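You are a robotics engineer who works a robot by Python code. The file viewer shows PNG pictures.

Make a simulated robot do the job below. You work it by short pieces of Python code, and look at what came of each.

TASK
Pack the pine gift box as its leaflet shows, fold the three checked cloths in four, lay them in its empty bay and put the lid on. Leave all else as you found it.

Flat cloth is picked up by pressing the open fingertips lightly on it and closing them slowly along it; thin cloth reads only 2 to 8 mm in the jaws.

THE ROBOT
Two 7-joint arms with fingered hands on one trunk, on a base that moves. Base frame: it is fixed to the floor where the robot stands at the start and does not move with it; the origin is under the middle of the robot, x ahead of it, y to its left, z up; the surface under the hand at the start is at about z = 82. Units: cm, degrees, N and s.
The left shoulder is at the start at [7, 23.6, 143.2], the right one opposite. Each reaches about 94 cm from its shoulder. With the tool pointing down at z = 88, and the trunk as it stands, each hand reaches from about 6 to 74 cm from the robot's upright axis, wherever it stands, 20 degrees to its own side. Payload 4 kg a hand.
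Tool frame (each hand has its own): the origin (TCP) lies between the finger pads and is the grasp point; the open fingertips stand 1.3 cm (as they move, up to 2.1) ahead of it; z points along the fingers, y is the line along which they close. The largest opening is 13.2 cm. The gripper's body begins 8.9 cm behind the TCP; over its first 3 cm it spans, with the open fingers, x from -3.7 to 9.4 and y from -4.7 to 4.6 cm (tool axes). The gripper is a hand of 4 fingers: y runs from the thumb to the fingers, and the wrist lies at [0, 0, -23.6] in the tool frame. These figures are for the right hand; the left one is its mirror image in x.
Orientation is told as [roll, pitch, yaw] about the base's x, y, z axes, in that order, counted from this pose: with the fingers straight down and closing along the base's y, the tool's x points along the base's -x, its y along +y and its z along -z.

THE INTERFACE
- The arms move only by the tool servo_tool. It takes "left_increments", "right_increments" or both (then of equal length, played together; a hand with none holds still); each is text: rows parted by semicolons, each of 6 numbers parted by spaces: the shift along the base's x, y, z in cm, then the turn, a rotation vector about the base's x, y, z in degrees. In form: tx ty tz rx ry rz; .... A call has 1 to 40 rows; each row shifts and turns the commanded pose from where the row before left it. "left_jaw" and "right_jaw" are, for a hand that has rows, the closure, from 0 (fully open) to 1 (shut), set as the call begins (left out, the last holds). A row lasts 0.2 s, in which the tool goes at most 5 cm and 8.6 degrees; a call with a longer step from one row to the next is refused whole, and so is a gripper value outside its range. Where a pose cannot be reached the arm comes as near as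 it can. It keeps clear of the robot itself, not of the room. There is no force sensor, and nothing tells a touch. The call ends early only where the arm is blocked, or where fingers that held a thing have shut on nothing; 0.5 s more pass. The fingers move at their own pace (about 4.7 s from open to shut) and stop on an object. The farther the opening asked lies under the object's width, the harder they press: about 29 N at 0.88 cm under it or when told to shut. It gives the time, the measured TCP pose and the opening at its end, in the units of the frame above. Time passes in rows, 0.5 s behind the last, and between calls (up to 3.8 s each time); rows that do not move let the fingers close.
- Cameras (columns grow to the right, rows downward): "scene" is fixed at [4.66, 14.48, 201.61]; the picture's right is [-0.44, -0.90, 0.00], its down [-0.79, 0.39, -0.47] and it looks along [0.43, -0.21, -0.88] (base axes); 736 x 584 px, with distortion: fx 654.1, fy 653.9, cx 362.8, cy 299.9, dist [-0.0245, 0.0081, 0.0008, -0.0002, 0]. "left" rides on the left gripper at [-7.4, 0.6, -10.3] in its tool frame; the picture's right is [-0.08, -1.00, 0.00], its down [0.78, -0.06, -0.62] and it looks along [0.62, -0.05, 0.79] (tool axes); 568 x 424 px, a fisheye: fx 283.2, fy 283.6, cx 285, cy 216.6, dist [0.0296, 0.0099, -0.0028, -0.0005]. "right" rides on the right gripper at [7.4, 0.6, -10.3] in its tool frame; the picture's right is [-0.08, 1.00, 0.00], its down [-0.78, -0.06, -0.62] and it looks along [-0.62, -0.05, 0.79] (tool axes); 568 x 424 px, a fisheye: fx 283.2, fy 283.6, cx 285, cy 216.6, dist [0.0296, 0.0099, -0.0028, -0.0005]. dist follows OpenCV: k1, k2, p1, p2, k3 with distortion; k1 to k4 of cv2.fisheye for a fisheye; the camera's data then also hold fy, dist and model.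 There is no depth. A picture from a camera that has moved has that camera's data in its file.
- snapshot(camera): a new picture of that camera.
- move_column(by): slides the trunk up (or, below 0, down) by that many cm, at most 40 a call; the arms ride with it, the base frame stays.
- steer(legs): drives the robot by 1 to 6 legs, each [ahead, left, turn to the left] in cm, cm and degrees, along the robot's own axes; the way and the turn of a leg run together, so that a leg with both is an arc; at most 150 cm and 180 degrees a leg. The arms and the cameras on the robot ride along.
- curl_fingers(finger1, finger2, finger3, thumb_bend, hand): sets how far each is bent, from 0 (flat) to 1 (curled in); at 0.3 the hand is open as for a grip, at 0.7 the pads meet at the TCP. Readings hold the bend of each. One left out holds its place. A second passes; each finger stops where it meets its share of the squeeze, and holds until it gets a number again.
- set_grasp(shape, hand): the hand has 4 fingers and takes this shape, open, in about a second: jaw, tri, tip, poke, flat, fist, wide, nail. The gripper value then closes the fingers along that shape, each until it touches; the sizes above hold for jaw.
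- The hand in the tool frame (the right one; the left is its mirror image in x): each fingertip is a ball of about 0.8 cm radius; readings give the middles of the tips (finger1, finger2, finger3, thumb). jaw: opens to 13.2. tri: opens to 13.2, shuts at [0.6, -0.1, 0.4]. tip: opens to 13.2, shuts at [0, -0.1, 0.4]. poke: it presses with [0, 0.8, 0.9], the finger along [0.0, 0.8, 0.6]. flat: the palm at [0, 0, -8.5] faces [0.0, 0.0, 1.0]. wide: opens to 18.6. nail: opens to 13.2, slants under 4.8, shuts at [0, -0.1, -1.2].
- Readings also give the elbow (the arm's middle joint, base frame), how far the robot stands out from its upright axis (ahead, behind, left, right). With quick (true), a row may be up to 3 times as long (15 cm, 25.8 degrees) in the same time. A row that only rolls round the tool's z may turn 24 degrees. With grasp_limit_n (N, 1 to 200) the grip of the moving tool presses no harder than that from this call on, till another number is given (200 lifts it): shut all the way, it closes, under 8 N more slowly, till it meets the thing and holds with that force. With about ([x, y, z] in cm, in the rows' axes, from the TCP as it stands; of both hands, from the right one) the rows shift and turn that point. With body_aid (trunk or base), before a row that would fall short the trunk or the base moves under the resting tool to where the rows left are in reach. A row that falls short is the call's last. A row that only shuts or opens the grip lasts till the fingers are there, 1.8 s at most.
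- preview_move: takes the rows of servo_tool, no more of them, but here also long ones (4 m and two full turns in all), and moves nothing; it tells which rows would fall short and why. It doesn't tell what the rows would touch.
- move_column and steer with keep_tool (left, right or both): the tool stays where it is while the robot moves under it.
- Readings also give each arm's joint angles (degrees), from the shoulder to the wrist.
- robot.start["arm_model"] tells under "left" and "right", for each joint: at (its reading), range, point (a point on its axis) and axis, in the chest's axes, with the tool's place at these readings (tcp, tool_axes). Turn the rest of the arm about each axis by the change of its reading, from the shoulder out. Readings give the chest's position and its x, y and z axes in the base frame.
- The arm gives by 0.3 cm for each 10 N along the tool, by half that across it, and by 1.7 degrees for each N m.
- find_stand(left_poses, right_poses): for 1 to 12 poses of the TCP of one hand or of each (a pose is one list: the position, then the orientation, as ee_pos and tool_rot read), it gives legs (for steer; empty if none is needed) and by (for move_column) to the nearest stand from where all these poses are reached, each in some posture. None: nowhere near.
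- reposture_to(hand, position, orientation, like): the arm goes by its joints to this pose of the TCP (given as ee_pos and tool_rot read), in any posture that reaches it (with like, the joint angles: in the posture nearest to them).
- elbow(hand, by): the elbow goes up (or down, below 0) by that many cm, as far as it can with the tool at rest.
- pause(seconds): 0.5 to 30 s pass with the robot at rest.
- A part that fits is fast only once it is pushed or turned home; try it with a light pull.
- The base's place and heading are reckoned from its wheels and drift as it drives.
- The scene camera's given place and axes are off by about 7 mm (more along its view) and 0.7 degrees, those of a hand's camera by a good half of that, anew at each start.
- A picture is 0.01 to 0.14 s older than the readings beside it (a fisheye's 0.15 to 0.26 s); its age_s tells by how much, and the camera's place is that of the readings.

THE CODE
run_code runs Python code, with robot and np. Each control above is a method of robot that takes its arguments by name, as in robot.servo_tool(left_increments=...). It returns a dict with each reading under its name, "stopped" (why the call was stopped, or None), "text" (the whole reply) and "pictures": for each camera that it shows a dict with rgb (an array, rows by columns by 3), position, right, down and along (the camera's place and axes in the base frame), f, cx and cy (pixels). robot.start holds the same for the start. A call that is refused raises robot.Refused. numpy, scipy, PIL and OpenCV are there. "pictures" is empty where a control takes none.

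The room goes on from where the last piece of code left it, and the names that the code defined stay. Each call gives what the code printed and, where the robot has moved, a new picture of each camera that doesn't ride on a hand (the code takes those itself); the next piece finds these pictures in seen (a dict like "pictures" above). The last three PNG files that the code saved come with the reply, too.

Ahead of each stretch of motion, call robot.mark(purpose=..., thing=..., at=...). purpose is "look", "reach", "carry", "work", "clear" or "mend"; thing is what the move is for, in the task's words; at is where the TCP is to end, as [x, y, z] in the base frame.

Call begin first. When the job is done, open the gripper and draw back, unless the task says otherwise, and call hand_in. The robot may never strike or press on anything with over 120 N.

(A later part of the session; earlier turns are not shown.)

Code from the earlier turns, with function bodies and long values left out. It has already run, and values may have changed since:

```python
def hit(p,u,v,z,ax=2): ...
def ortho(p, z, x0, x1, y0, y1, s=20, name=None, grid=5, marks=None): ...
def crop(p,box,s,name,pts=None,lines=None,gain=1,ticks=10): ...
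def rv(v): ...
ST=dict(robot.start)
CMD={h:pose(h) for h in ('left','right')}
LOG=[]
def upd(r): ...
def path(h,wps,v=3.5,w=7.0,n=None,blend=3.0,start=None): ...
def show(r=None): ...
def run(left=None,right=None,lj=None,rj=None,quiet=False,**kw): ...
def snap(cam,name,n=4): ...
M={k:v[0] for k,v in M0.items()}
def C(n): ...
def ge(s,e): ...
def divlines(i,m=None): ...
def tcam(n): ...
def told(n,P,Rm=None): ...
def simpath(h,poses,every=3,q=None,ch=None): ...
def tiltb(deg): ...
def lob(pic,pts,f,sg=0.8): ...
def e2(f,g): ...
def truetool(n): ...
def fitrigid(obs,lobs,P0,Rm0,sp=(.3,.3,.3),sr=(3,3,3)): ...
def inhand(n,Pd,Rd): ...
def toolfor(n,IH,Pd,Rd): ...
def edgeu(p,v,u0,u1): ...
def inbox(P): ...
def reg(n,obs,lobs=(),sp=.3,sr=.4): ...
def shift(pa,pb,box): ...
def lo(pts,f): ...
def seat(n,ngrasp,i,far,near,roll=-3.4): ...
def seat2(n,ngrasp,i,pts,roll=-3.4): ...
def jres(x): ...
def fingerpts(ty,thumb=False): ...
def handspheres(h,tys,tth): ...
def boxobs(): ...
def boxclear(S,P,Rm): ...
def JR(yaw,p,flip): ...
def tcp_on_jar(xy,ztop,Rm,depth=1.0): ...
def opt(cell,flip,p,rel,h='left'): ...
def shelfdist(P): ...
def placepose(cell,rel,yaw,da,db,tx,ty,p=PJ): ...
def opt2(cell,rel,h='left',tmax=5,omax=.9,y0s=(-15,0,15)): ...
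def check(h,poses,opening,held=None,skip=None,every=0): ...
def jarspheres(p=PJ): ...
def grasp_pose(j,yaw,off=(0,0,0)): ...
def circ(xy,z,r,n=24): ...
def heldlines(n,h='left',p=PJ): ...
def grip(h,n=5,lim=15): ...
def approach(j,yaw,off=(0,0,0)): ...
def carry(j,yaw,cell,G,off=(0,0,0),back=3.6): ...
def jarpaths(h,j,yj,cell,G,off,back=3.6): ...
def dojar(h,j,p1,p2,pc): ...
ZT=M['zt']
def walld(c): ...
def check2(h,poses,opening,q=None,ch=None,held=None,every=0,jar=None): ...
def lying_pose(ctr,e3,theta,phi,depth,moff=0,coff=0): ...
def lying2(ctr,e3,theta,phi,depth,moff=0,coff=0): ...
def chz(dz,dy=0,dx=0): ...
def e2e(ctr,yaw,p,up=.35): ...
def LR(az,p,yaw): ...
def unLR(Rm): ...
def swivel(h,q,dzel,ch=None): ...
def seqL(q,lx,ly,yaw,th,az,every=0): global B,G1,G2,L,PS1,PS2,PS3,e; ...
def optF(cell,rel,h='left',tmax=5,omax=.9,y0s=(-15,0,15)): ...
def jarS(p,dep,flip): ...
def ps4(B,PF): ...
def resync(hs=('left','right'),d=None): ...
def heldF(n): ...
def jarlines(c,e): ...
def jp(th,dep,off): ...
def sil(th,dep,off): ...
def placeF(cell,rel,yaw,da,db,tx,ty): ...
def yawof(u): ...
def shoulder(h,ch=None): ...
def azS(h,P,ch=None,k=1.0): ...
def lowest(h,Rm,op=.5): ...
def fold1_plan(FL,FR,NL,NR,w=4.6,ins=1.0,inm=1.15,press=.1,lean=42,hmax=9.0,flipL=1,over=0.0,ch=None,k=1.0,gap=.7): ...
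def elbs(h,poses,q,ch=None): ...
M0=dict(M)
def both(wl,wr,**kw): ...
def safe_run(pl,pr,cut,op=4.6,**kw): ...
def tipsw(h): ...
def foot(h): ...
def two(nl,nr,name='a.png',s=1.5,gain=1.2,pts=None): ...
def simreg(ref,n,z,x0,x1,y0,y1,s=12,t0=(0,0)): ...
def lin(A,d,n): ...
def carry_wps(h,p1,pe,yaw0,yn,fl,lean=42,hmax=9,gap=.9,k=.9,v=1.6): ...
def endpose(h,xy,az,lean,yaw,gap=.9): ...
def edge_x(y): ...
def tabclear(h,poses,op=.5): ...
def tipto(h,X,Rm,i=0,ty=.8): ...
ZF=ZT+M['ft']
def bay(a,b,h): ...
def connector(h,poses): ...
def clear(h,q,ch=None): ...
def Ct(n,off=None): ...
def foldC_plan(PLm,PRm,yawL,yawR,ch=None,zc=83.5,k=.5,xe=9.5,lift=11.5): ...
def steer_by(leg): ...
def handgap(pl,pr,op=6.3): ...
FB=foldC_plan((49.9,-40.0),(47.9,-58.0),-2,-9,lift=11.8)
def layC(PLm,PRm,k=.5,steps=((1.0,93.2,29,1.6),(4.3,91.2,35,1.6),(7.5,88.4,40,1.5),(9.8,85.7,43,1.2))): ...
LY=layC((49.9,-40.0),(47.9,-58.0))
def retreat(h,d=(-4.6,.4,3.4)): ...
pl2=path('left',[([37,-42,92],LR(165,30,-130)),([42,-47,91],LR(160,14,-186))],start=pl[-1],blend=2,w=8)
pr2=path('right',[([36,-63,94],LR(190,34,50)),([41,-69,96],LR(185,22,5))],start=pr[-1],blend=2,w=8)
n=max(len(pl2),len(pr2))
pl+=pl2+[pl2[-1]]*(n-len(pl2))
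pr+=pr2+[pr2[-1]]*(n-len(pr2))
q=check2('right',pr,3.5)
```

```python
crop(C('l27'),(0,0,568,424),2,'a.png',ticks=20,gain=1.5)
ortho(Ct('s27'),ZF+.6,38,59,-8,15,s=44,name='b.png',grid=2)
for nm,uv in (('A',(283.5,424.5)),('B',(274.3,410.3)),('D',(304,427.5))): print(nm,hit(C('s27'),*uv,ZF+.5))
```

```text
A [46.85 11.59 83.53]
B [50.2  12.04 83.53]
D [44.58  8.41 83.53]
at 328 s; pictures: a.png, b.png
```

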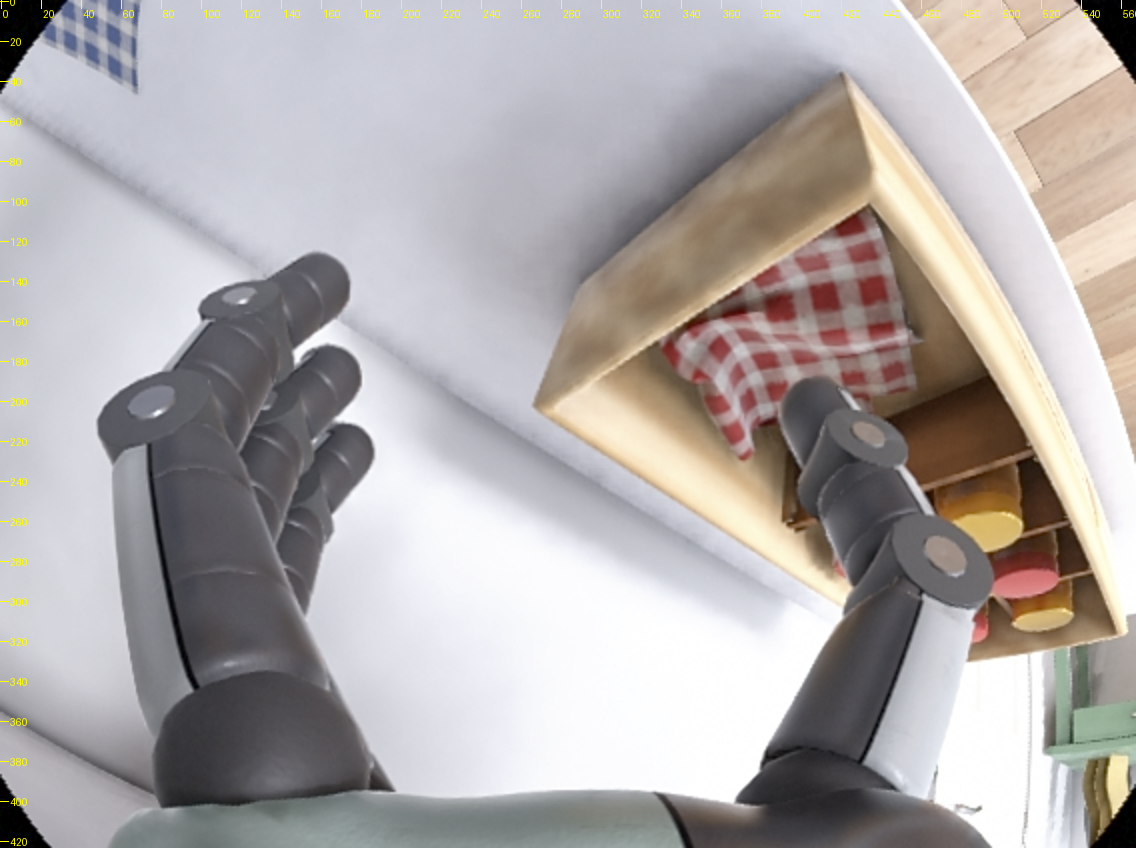

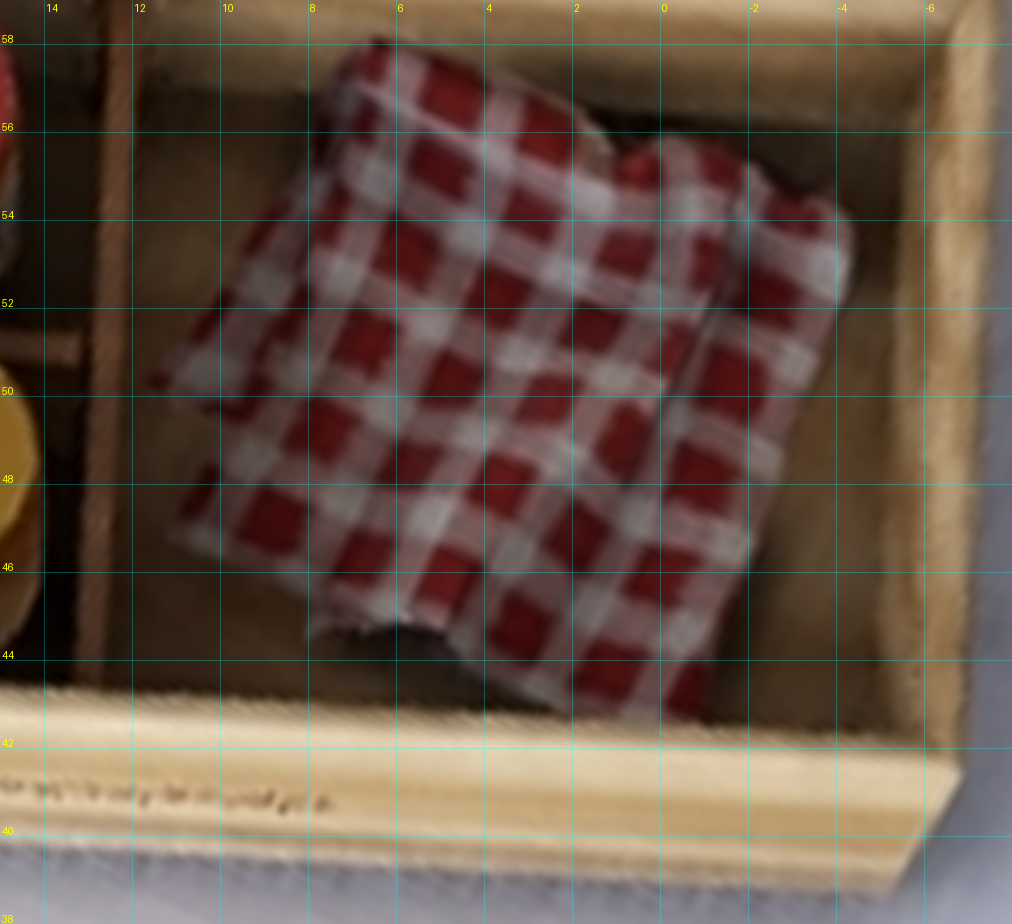

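```python
M['by']=M0['by']-.15
VA=LR(180,0,-196)
HA=(np.array([45.9,6.3,88.0]),LR(185,4,-196))
ps=path('left',[([43,-25,95],LR(178,18,-188),4.2),([44.5,-2,97],LR(200,16,-192),4.2),([45.6,5.8,93],LR(200,8,-196),3),HA+(2,)])
q=check2('left',ps,5.0,every=4); check2('left',[(HA[0]-[0,0,3.6],VA)],5.0,q=q)
robot.mark(purpose='mend',thing='unevenly folded red cloth',at=[45.9,6.3,84.5])
run(left=ps,lj=.62)
snap('left','l34'); snap('scene','s34'); crop(C('l34'),(0,0,568,424),2,'a.png',ticks=20,gain=1.6)
t=tipsw('left'); t[:,2]=ZF+.3; ortho(C('l34'),ZF+.3,38,56,-4,15,s=50,name='b.png',grid=2,marks=list(t))
```

```text
0 [ 42.03 -46.37  91.11] [  1.   7. -45. 105.  24. -88. -75.] j6 {'shelf': 9.2, 'box': 34.3, 'wall': 26.2, 'table': 7.2, 'lim': 27.3, 'jars': 54.7}
4 [ 42.62 -33.27  93.5 ] [-10.  10. -25. 117.  20. -88. -90.] block {'shelf': 8.6, 'box': 22.3, 'wall': 26.4, 'table': 9.3, 'lim': 26.7, 'jars': 42.2}
8 [ 43.51 -17.25  95.67] [ -13.   -3.    8.  121.   13.  -91. -121.] block {'shelf': 7.4, 'box': 8.5, 'wall': 26.7, 'table': 11.3, 'lim': 20.0, 'jars': 27.6}
12 [44.61 -1.88 96.24] [   1.   -3.   32.  110.    8.  -95. -143.] block {'shelf': 6.3, 'box': 3.0, 'wall': 26.7, 'table': 11.8, 'lim': 20.0, 'jars': 13.6}
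16 [45.73  5.97 90.76] [  11.    6.   39.   86.    5.  -93. -150.] j6 {'shelf': 5.8, 'box': 1.0, 'wall': 25.5, 'table': 6.8, 'lim': 21.8, 'jars': 4.3}
19 [45.9  6.3 88. ] [  13.    7.   39.   79.    5.  -91. -150.] j6 {'shelf': 5.5, 'box': 0.9, 'wall': 25.0, 'table': 4.2, 'lim': 21.9, 'jars': 3.1}
{'shelf': (5.5, 17), 'box': (0.9, 19), 'wall': (25.0, 18), 'table': (4.2, 19), 'jars': (3.1, 19), 'ik': (0.0, 19), 'q6': (95, 15), 'lim': (18.0, 10)}
{'shelf': (6.3, 0), 'box': (0.3, 0), 'wall': (24.2, 0), 'table': (0.8, 0), 'jars': (2.4, 0), 'ik': (0.0, 0), 'q6': (87, 0), 'lim': (23.7, 0)}
left [45.89  6.48 87.7 ] [-1.6, 3.6, 164.3] open 4.95 err [-0.01  0.18 -0.3 ] 0.4 q [11.9, 7.2, 39.3, 80.3, 0.4, -90.6, -146.1] elb [16.6, -16.98, 112.12]
right [ 40.93 -68.57  95.99] [0.0, -21.9, 4.9] open 3.67 err [-0.07  0.43 -0.01] 0.1 q [-17.0, -8.2, 15.7, 125.9, -60.6, -83.9, -51.1] elb [0.12, -66.39, 111.2]
t 333.2 base [0.23, -46.85, 0.5] chest [0.49, -46.81, 145.0] stopped None
at 333 s; pictures: scene, a.png, b.png
```

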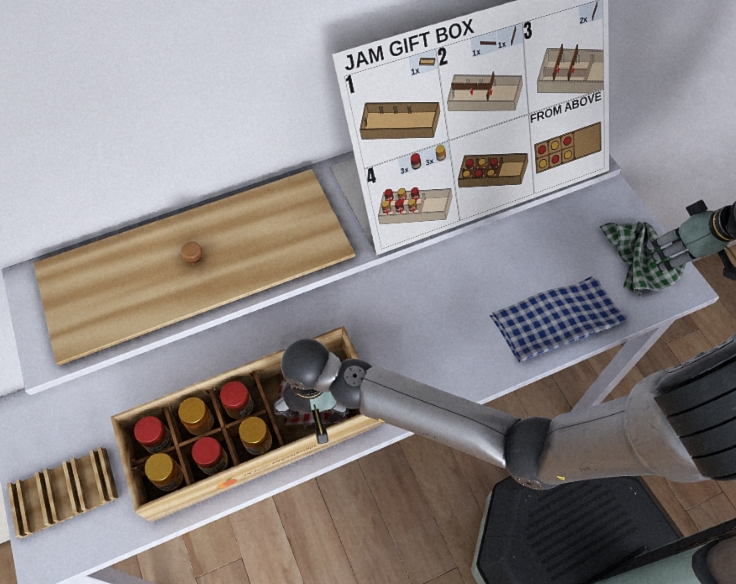

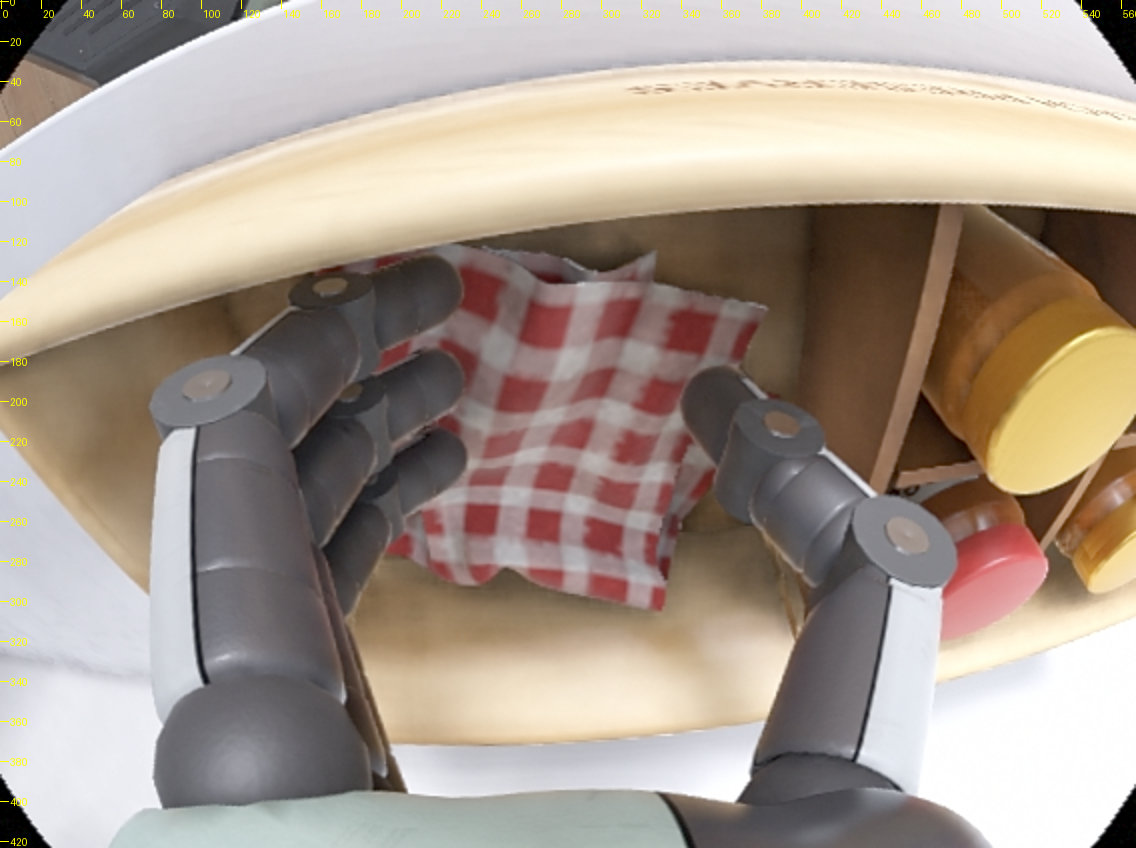

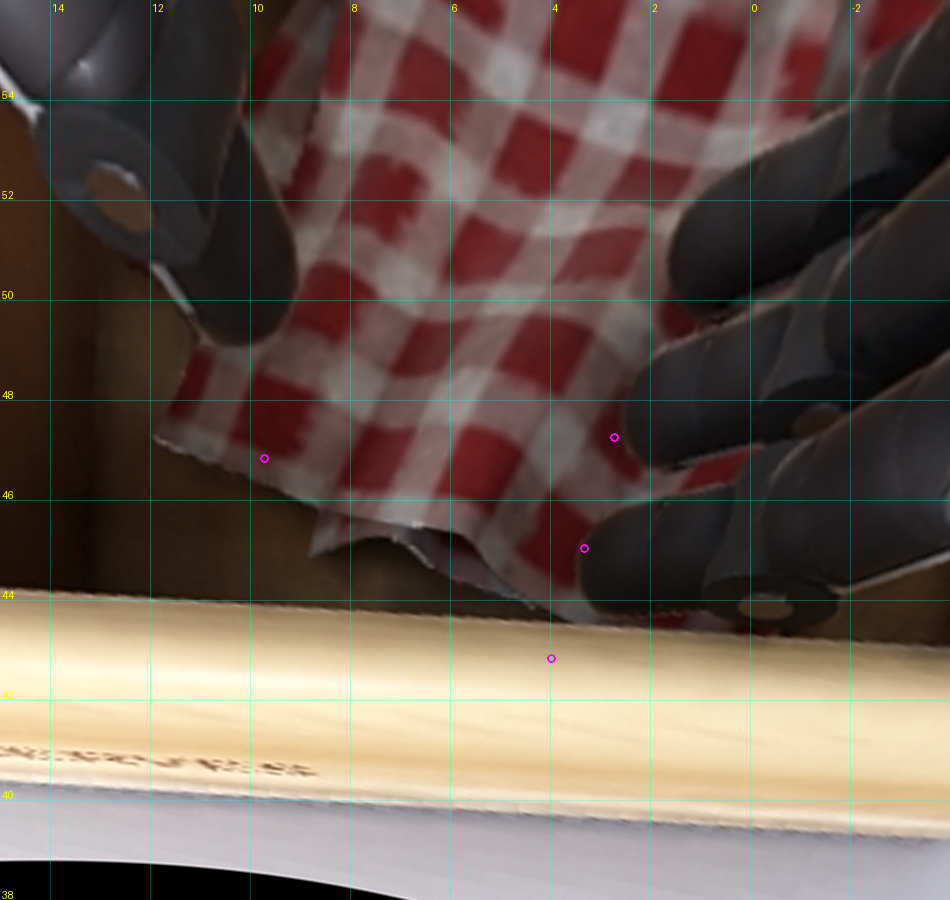

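```python
M['bx']=M0['bx']+.3; M['by']=M0['by']+.25
q=np.array(ST['left_joint angles'],float)
for yw_,cx,cy in ((-200,51.3,6.8),(-200,51.1,6.3),(-195,50.8,6.5),(-205,50.8,6.8)):
    V2=LR(180,0,yw_); T=np.array([cx,cy,84.45]); print(yw_,cx,cy); q2=check2('left',path('left',[(T+[-.5,0,2.5],LR(185,3,yw_)),(T,V2)]),5.0); print(np.round(q2),np.round([T+V2@[0,3.3,.45],T+V2@[0,-3.5,.45]],1))
```

```text
-200 51.3 6.8
{'shelf': (2.9, 3), 'box': (0.0, 5), 'wall': (18.7, 5), 'table': (0.9, 5), 'jars': (1.9, 4), 'ik': (0.0, 5), 'q6': (90, 1), 'lim': (24.5, 0)}
[  23.   14.   31.   57.    1.  -83. -145.] [[50.2  3.7 84. ]
 [52.5 10.1 84. ]]
-200 51.1 6.3
{'shelf': (2.9, 3), 'box': (0.5, 5), 'wall': (18.9, 5), 'table': (0.9, 5), 'jars': (2.4, 4), 'ik': (0.0, 5), 'q6': (91, 0), 'lim': (24.5, 0)}
[  22.   14.   31.   58.    1.  -84. -145.] [[50.   3.2 84. ]
 [52.3  9.6 84. ]]
-195 50.8 6.5
{'shelf': (3.1, 3), 'box': (0.2, 5), 'wall': (19.4, 5), 'table': (0.9, 5), 'jars': (2.2, 5), 'ik': (0.0, 5), 'q6': (90, 1), 'lim': (24.5, 0)}
[  22.   14.   31.   59.    3.  -84. -142.] [[49.9  3.3 84. ]
 [51.7  9.9 84. ]]
-205 50.8 6.8
{'shelf': (3.1, 3), 'box': (0.2, 5), 'wall': (19.1, 5), 'table': (0.9, 5), 'jars': (2.0, 5), 'ik': (0.0, 5), 'q6': (90, 1), 'lim': (23.7, 4)}
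[  22.   14.   32.   58.   -2.  -84. -148.] [[49.4  3.8 84. ]
 [52.3 10.  84. ]]
at 333 s; pictures: none, as the robot has not moved
```

```python
V2=LR(180,0,-200); ax_=V2[:,0]; V2=rv(ax_*-1.0)@V2 if (rv(ax_*-1.0)@V2@[0,-1,0])[2]<0 else rv(ax_*1.0)@V2
T=np.array([51.1,6.3,84.5])
run(left=path('left',[(T+[-.5,0,3.0],LR(185,3,-200),2),(T,V2,1.0)],blend=2)); print(tipsw('left'))
d=V2@[0,2.3,0]; d[2]=0
ps=lin((T,V2),d,9); check2('left',ps[-1:],.5)
run(left=ps+[ps[-1]]*2,lj=.98,grasp_limit_n=16,quiet=True); print(ST['left_fingertips'])
snap('left','l35'); crop(C('l35'),(0,0,568,424),2,'a.png',ticks=20,gain=1.6)
```

```text
left [51.04  6.53 84.69] [1.2, -0.3, 160.2] open 4.99 err [-0.06  0.23  0.19] 0.4 q [22.7, 13.7, 31.6, 57.5, 4.7, -84.9, -148.9] elb [22.4, -13.39, 115.4]
right [ 40.82 -68.65  96.01] [0.1, -21.9, 4.9] open 3.67 err [-0.18  0.35  0.01] 0.2 q [-17.1, -7.8, 15.4, 125.8, -60.5, -83.7, -50.8] elb [0.0, -66.59, 111.21]
t 335.0 base [0.23, -46.86, 0.5] chest [0.33, -46.9, 145.08] stopped None
[[47.77  4.23 84.28]
 [49.92  3.42 84.29]
 [52.08  2.66 84.25]
 [52.2   9.71 84.25]]
{'shelf': (3.7, 0), 'box': (2.7, 0), 'wall': (19.5, 0), 'table': (0.9, 0), 'jars': (4.9, 0), 'ik': (0.0, 0), 'q6': (86, 0), 'lim': (23.9, 0)}
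[[-2.34, 0.57, 0.33], [-0.01, 1.24, 0.5], [2.36, 0.55, 0.13], [-0.02, -0.87, 0.25]]
at 338 s; pictures: scene, a.png
```

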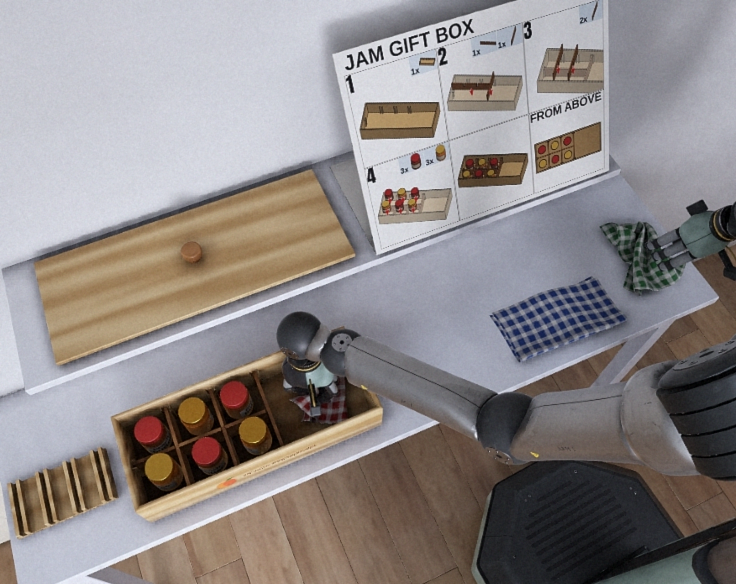

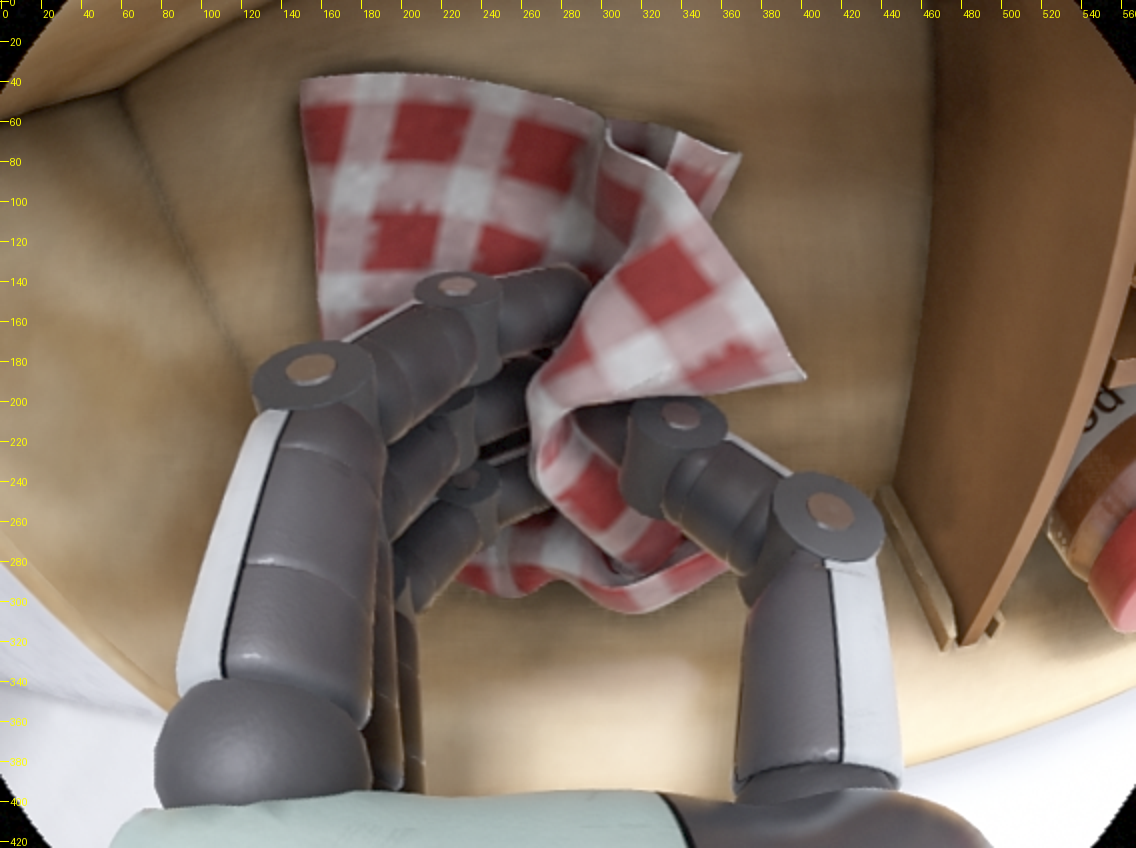

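```python
r=upd(robot.curl_fingers(finger2=.76,thumb_bend=.71,hand='left')); LOG.append(r['text'])
A=CMD['left']
ps=path('left',[(A[0]+[-.4,0,3],LR(195,5,-198),1.3),([48,2.5,95],LR(205,16,-180),2.2)],blend=2); check2('left',ps,.6)
robot.mark(purpose='mend',thing='red cloth, out to be refolded',at=[45,-29,85])
run(left=ps); print(ST['left_fingertips'])
snap('left','l36'); snap('scene','s36'); crop(C('l36'),(0,0,568,424),2,'a.png',ticks=20,gain=1.4)
crop(C('s36'),(240,290,420,460),6,'c.png',ticks=50,gain=1.5)
```

```text
{'shelf': (2.6, 2), 'box': (2.7, 2), 'wall': (19.6, 0), 'table': (1.3, 0), 'jars': (4.9, 0), 'ik': (0.0, 7), 'q6': (90, 7), 'lim': (24.2, 0)}
left [47.94  2.66 94.7 ] [-6.8, 14.3, 179.6] open 1.34 err [-0.06  0.16 -0.3 ] 0.5 q [6.0, 1.5, 32.4, 100.1, 13.0, -90.2, -135.3] elb [13.41, -20.81, 110.88]
right [ 40.92 -68.61  95.99] [0.0, -21.9, 4.9] open 3.67 err [-0.08  0.39 -0.01] 0.1 q [-17.0, -7.9, 15.5, 125.8, -60.5, -83.8, -50.9] elb [0.11, -66.5, 111.19]
t 340.8 base [0.23, -46.86, 0.5] chest [0.45, -46.85, 145.05] stopped None
[[-2.34, 0.57, 0.33], [-0.01, 0.85, 0.39], [2.24, 0.47, 0.3], [-0.06, -1.18, 0.4]]
at 341 s; pictures: scene, a.png, c.png
```

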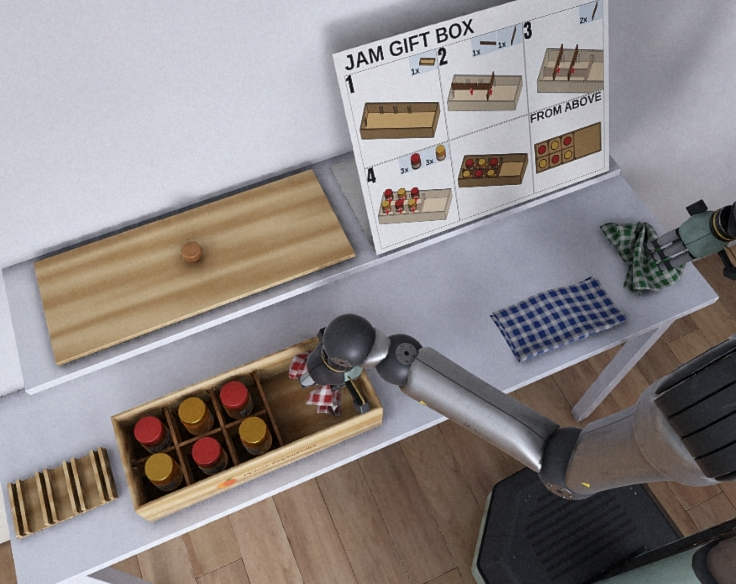

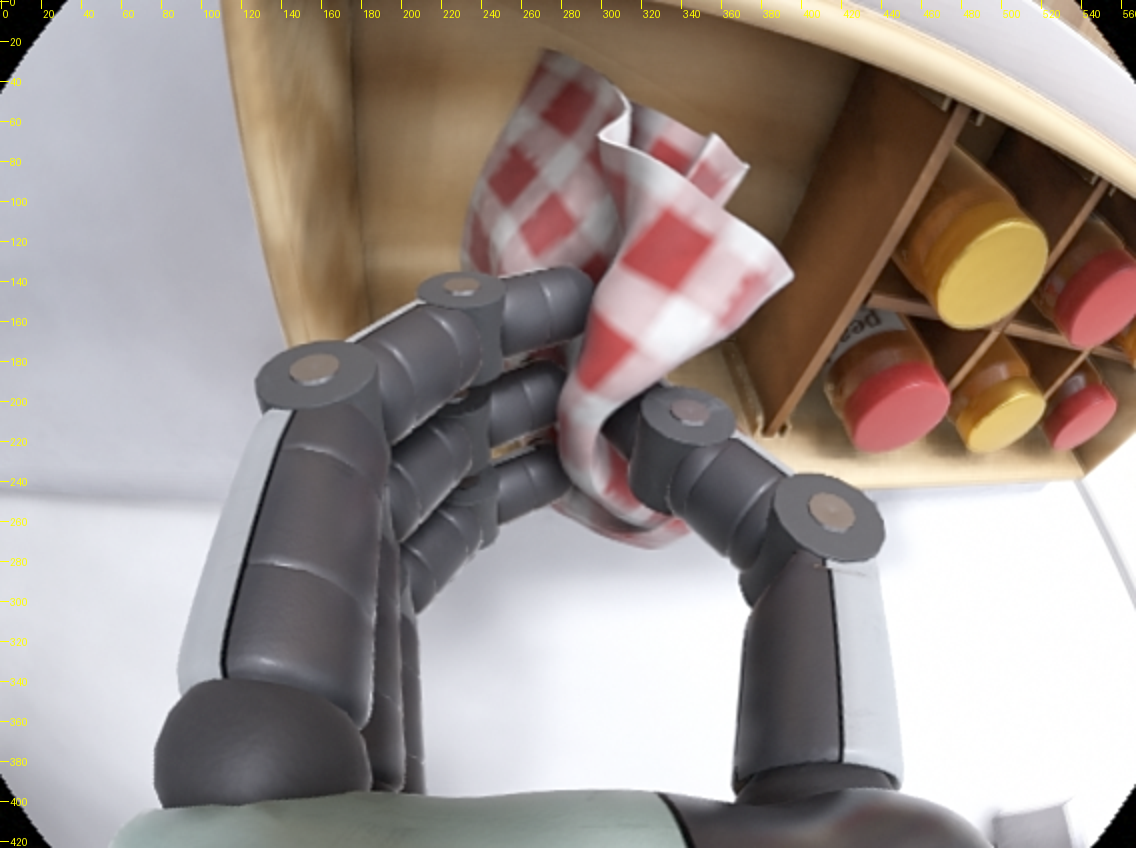

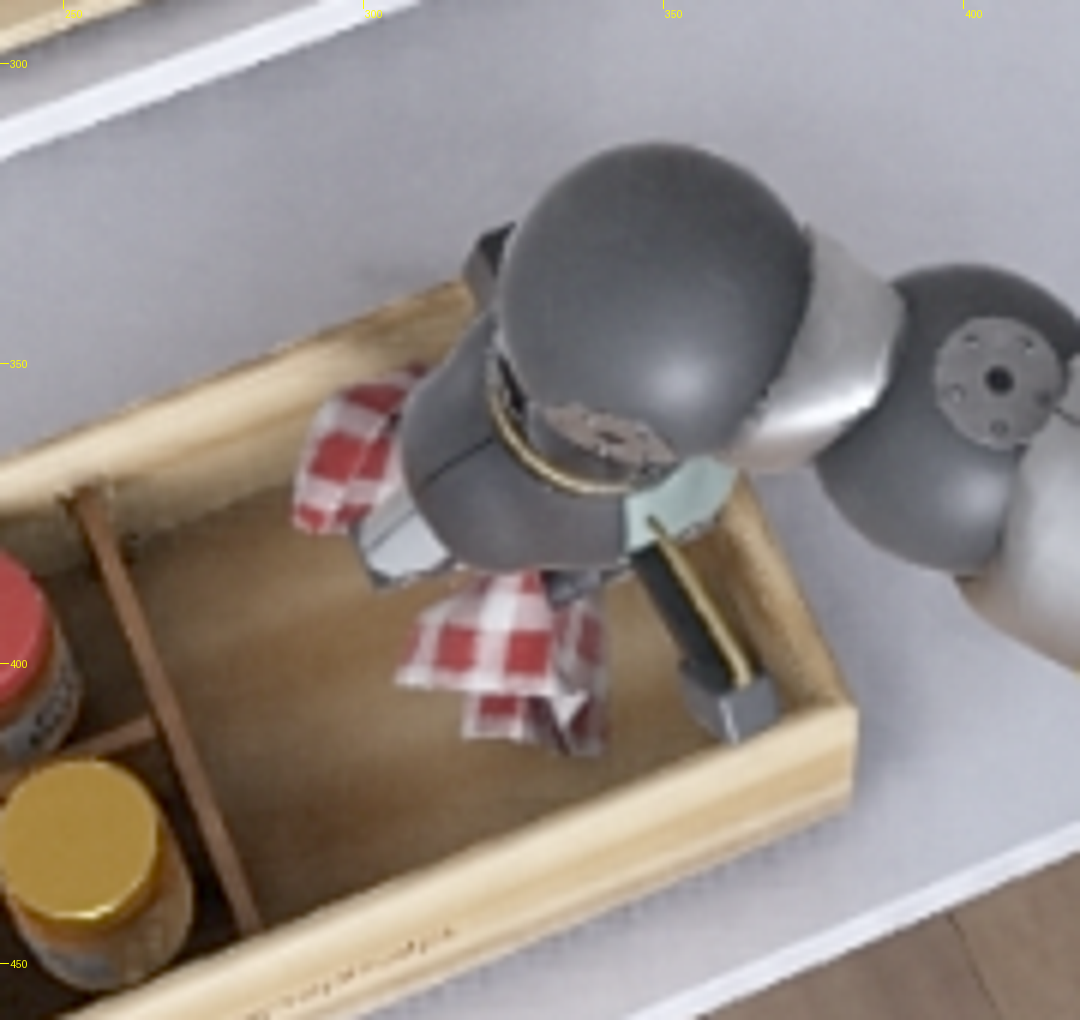

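```python
M['bx']=M0['bx']+.15; M['by']=M0['by']
w=[([45.5,0,102.5],LR(200,18,-182),3),([44,-21,101],LR(178,18,-184),3.8),([44,-25,93],LR(178,10,-184),3),([44,-22,90],LR(175,8,-184),1.6),([44,-18.5,87],LR(170,6,-184),1.6),([44,-17,85.2],LR(170,4,-184),1.3)]
ps=path('left',w); check2('left',ps,.6,every=4)
run(left=ps); print(ST['left_fingertips'])
snap('left','l37'); snap('scene','s37'); crop(C('l37'),(0,0,568,424),2,'a.png',ticks=20,gain=1.3)
crop(C('s37'),(340,260,540,440),6,'c.png',ticks=50,gain=1.4)
```

```text
0 [47.86  2.36 95.43] [   6.    1.   32.  101.   13.  -91. -136.] block {'shelf': 5.1, 'box': 4.9, 'wall': 23.1, 'table': 11.2, 'lim': 24.2, 'jars': 11.1}
4 [ 45.4   -2.81 101.97] [   1.   -1.   28.  117.   13. -101. -133.] block {'shelf': 4.4, 'box': 8.9, 'wall': 25.3, 'table': 17.7, 'lim': 14.0, 'jars': 19.0}
8 [ 44.27 -17.23 101.15] [  -9.   -1.    8.  126.   12.  -99. -114.] block {'shelf': 5.1, 'box': 13.5, 'wall': 25.6, 'table': 16.9, 'lim': 15.5, 'jars': 29.9}
12 [ 44.   -24.08  93.61] [ -10.    2.   -5.  115.   12.  -95. -101.] block {'shelf': 7.4, 'box': 14.1, 'wall': 25.4, 'table': 9.6, 'lim': 20.2, 'jars': 33.5}
16 [ 44.   -20.46  88.68] [  -8.   -2.    4.  106.   10.  -91. -109.] j6 {'shelf': 6.7, 'box': 9.1, 'wall': 25.6, 'table': 4.9, 'lim': 21.1, 'jars': 29.1}
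20 [ 44.   -17.13  85.36] [  -5.   -3.   10.   98.    8.  -89. -113.] j6 {'shelf': 7.3, 'box': 5.6, 'wall': 25.7, 'table': 1.7, 'lim': 20.5, 'jars': 25.7}
21 [ 44.  -17.   85.2] [  -5.   -2.   10.   98.    8.  -89. -113.] j6 {'shelf': 7.3, 'box': 5.4, 'wall': 25.7, 'table': 1.5, 'lim': 20.5, 'jars': 25.5}
{'shelf': (3.9, 2), 'box': (4.9, 0), 'wall': (23.1, 0), 'table': (1.5, 21), 'jars': (11.1, 0), 'ik': (0.0, 21), 'q6': (101, 6), 'lim': (13.6, 5)}
left [ 43.94 -16.9   84.99] [0.2, 3.8, 176.4] open 1.34 err [-0.06  0.1  -0.21] 0.5 q [-5.1, -2.2, 9.4, 98.1, 10.3, -89.0, -113.7] elb [7.11, -24.11, 110.11]
right [ 40.92 -68.65  95.97] [0.1, -21.9, 4.8] open 3.67 err [-0.08  0.35 -0.03] 0.2 q [-16.9, -8.3, 15.7, 125.9, -60.6, -84.0, -51.3] elb [0.1, -66.32, 111.11]
t 346.2 base [0.23, -46.86, 0.5] chest [0.46, -46.89, 144.97] stopped None
[[-2.34, 0.57, 0.33], [-0.01, 0.85, 0.39], [2.24, 0.47, 0.3], [-0.06, -1.18, 0.4]]
at 346 s; pictures: scene, a.png, c.png
```

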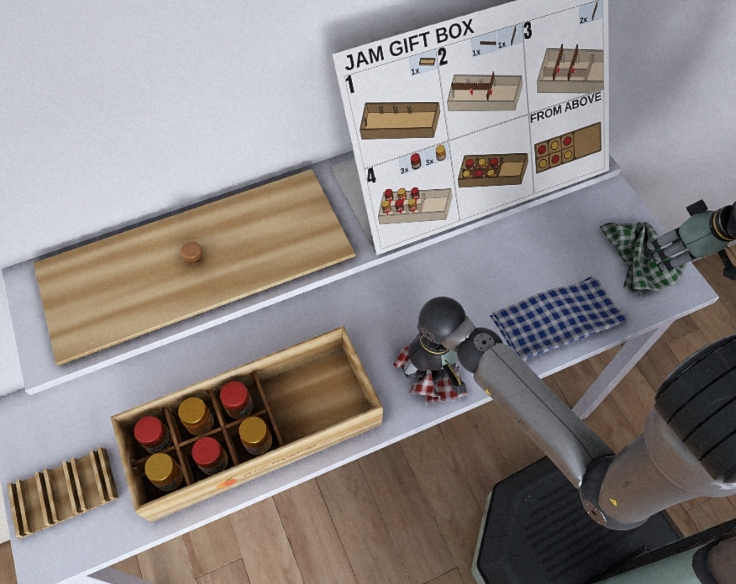

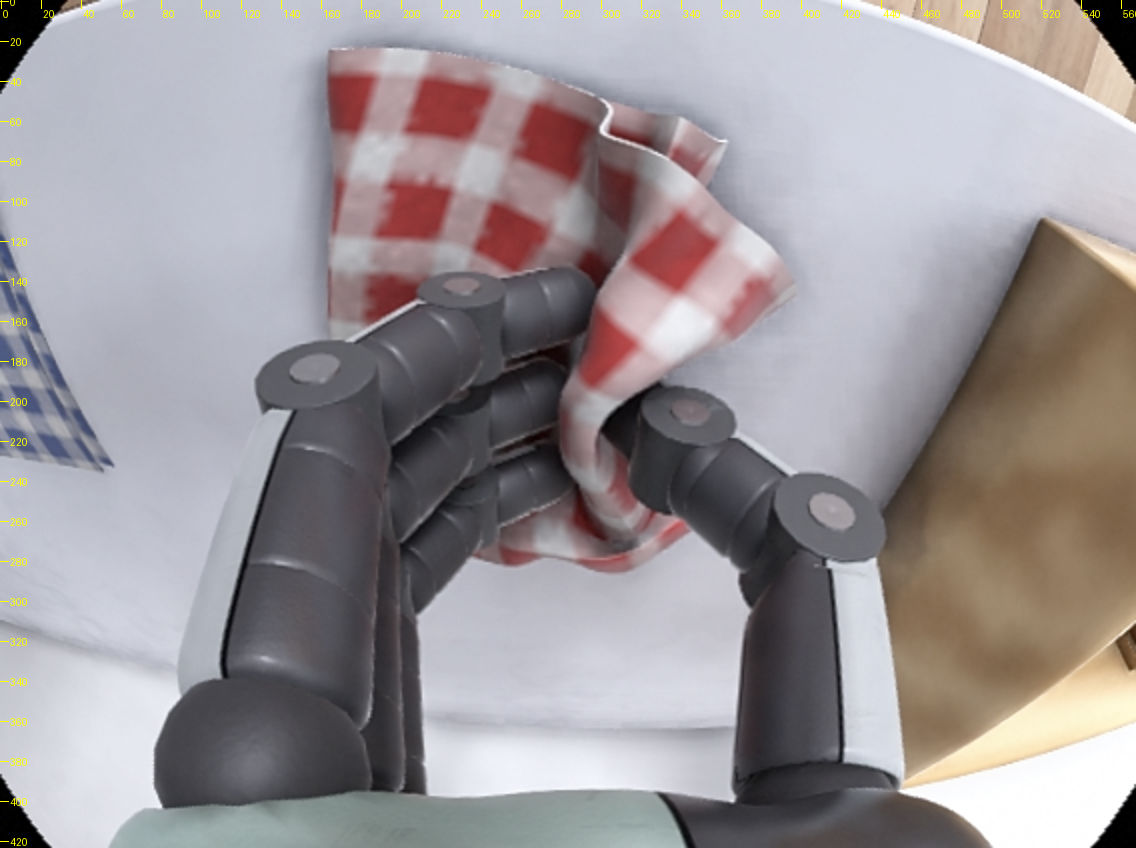

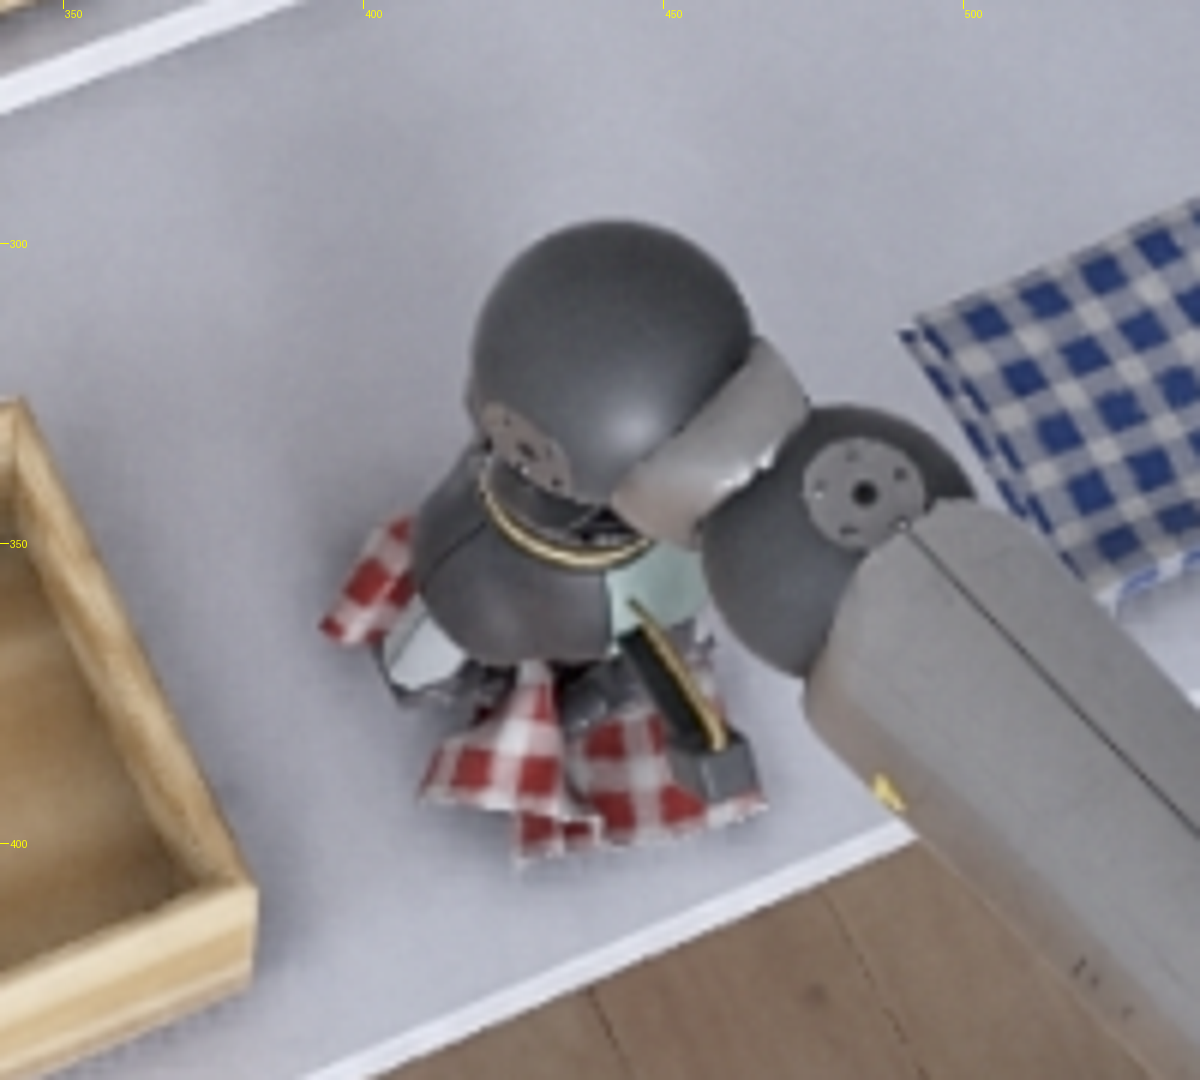

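```python
robot.mark(purpose='clear',thing='red cloth',at=[43,-20,91])
A=CMD['left']
ps=[(A[0]+d,A[1]) for d in ([0,0,0],[0,0,.05],[0,0,.15],[0,0,.4])]
ps+=path('left',[(A[0]+[-.3,0,4.5],None,1.8),([42.5,-21,92.5],LR(175,14,-185),3)],start=ps[-1],blend=2)
run(left=ps,lj=.545,quiet=True); snap('left','l38'); snap('scene','s38')
robot.mark(purpose='reach',thing='middle of the blue strip',at=[42.1,-47.8,83.7])
VB=LR(180,0,-185.7)
ps=path('left',[([42,-42,90.5],LR(165,8,-185.7),4),([42.1,-47.85,85.8],VB,2.6)],blend=2); check2('left',ps,6); print(handgap(ps,[CMD['right']]*len(ps)))
run(left=ps); snap('left','l39'); snap('scene','s39',8)
crop(C('l38'),(0,0,568,424),2,'a.png',ticks=20,gain=1.3)
ortho(C('l39'),ZT+.3,32,54,-64,-32,s=32,name='b.png',grid=2,marks=list(foot('left')))
crop(C('s39'),(370,310,500,430),8,'c.png',ticks=10,gain=1.4)
```

```text
{'shelf': (5.5, 9), 'box': (11.3, 0), 'wall': (25.0, 10), 'table': (2.2, 10), 'jars': (30.9, 0), 'ik': (0.0, 10), 'q6': (94, 7), 'lim': (19.5, 10)}
(np.float64(10.3), 10)
left [ 42.04 -47.7   85.48] [-0.1, -0.2, 174.5] open 5.94 err [-0.06  0.15 -0.32] 0.3 q [5.0, -3.1, -38.2, 86.6, 14.0, -92.7, -71.4] elb [12.61, -27.18, 110.79]
right [ 40.93 -68.7   95.98] [0.1, -21.9, 4.8] open 3.67 err [-0.07  0.3  -0.02] 0.2 q [-17.0, -8.3, 15.7, 126.0, -60.6, -84.0, -51.2] elb [0.11, -66.28, 111.1]
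t 352.9 base [0.23, -46.86, 0.5] chest [0.45, -47.02, 144.98] stopped None
at 353 s; pictures: scene, a.png, b.png, c.png
```

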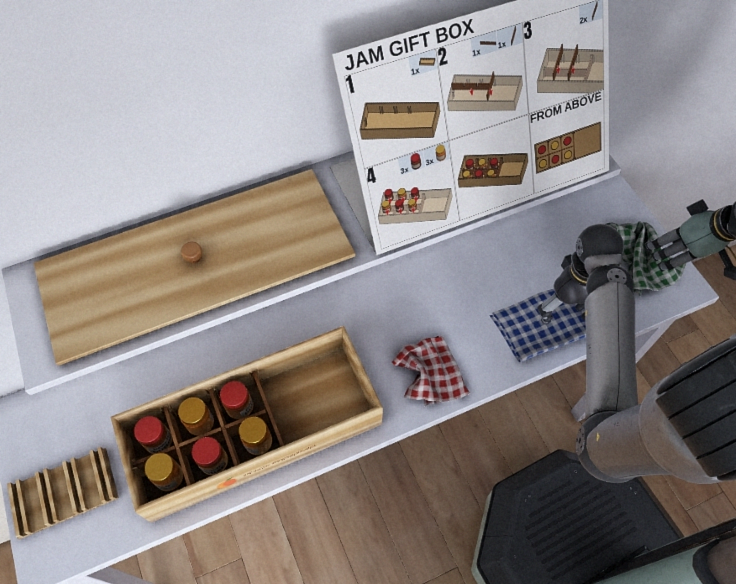

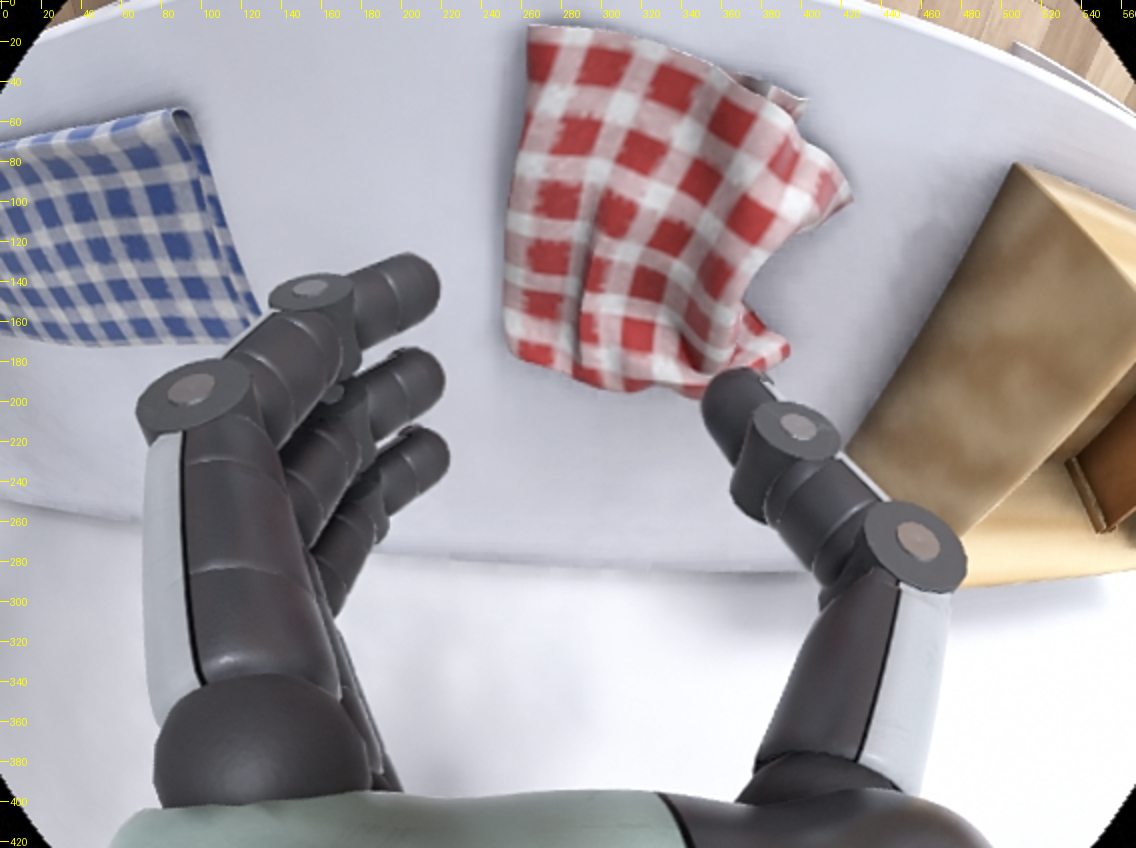

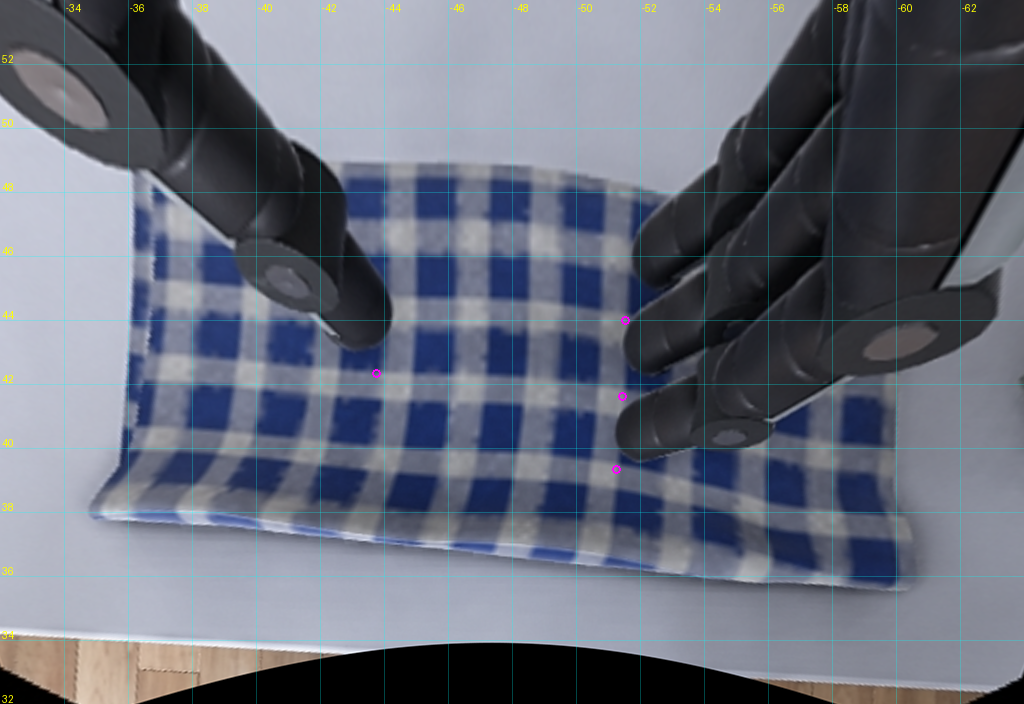

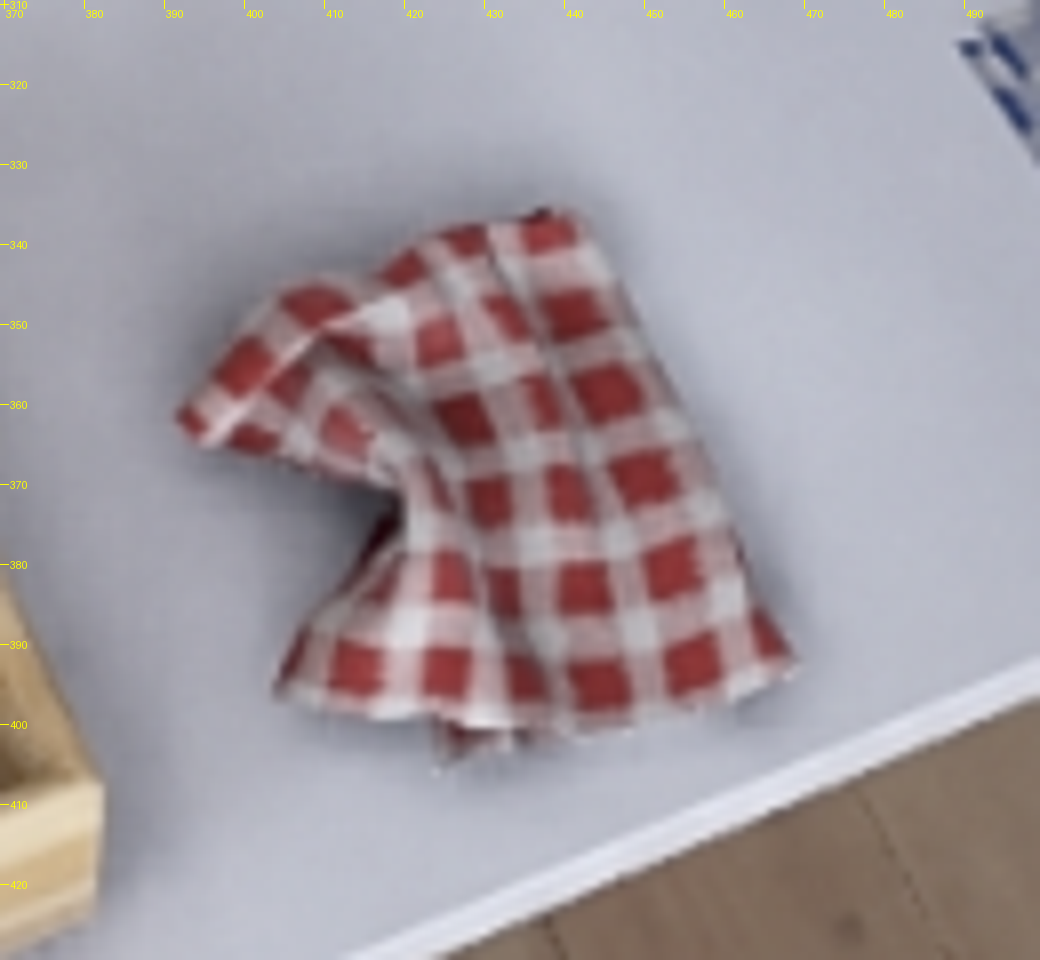

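```python
import inspect
show()
```

```text
left [ 42.04 -47.7   85.48] [-0.1, -0.2, 174.5] open 5.94 err [-0.06  0.15 -0.32] 0.3 q [5.0, -3.1, -38.2, 86.6, 14.0, -92.7, -71.4] elb [12.61, -27.18, 110.79]
right [ 40.93 -68.7   95.98] [0.1, -21.9, 4.8] open 3.67 err [-0.07  0.3  -0.02] 0.2 q [-17.0, -8.3, 15.7, 126.0, -60.6, -84.0, -51.2] elb [0.11, -66.28, 111.1]
t 352.9 base [0.23, -46.86, 0.5] chest [0.45, -47.02, 144.98] stopped None
at 353 s; pictures: none, as the robot has not moved
```

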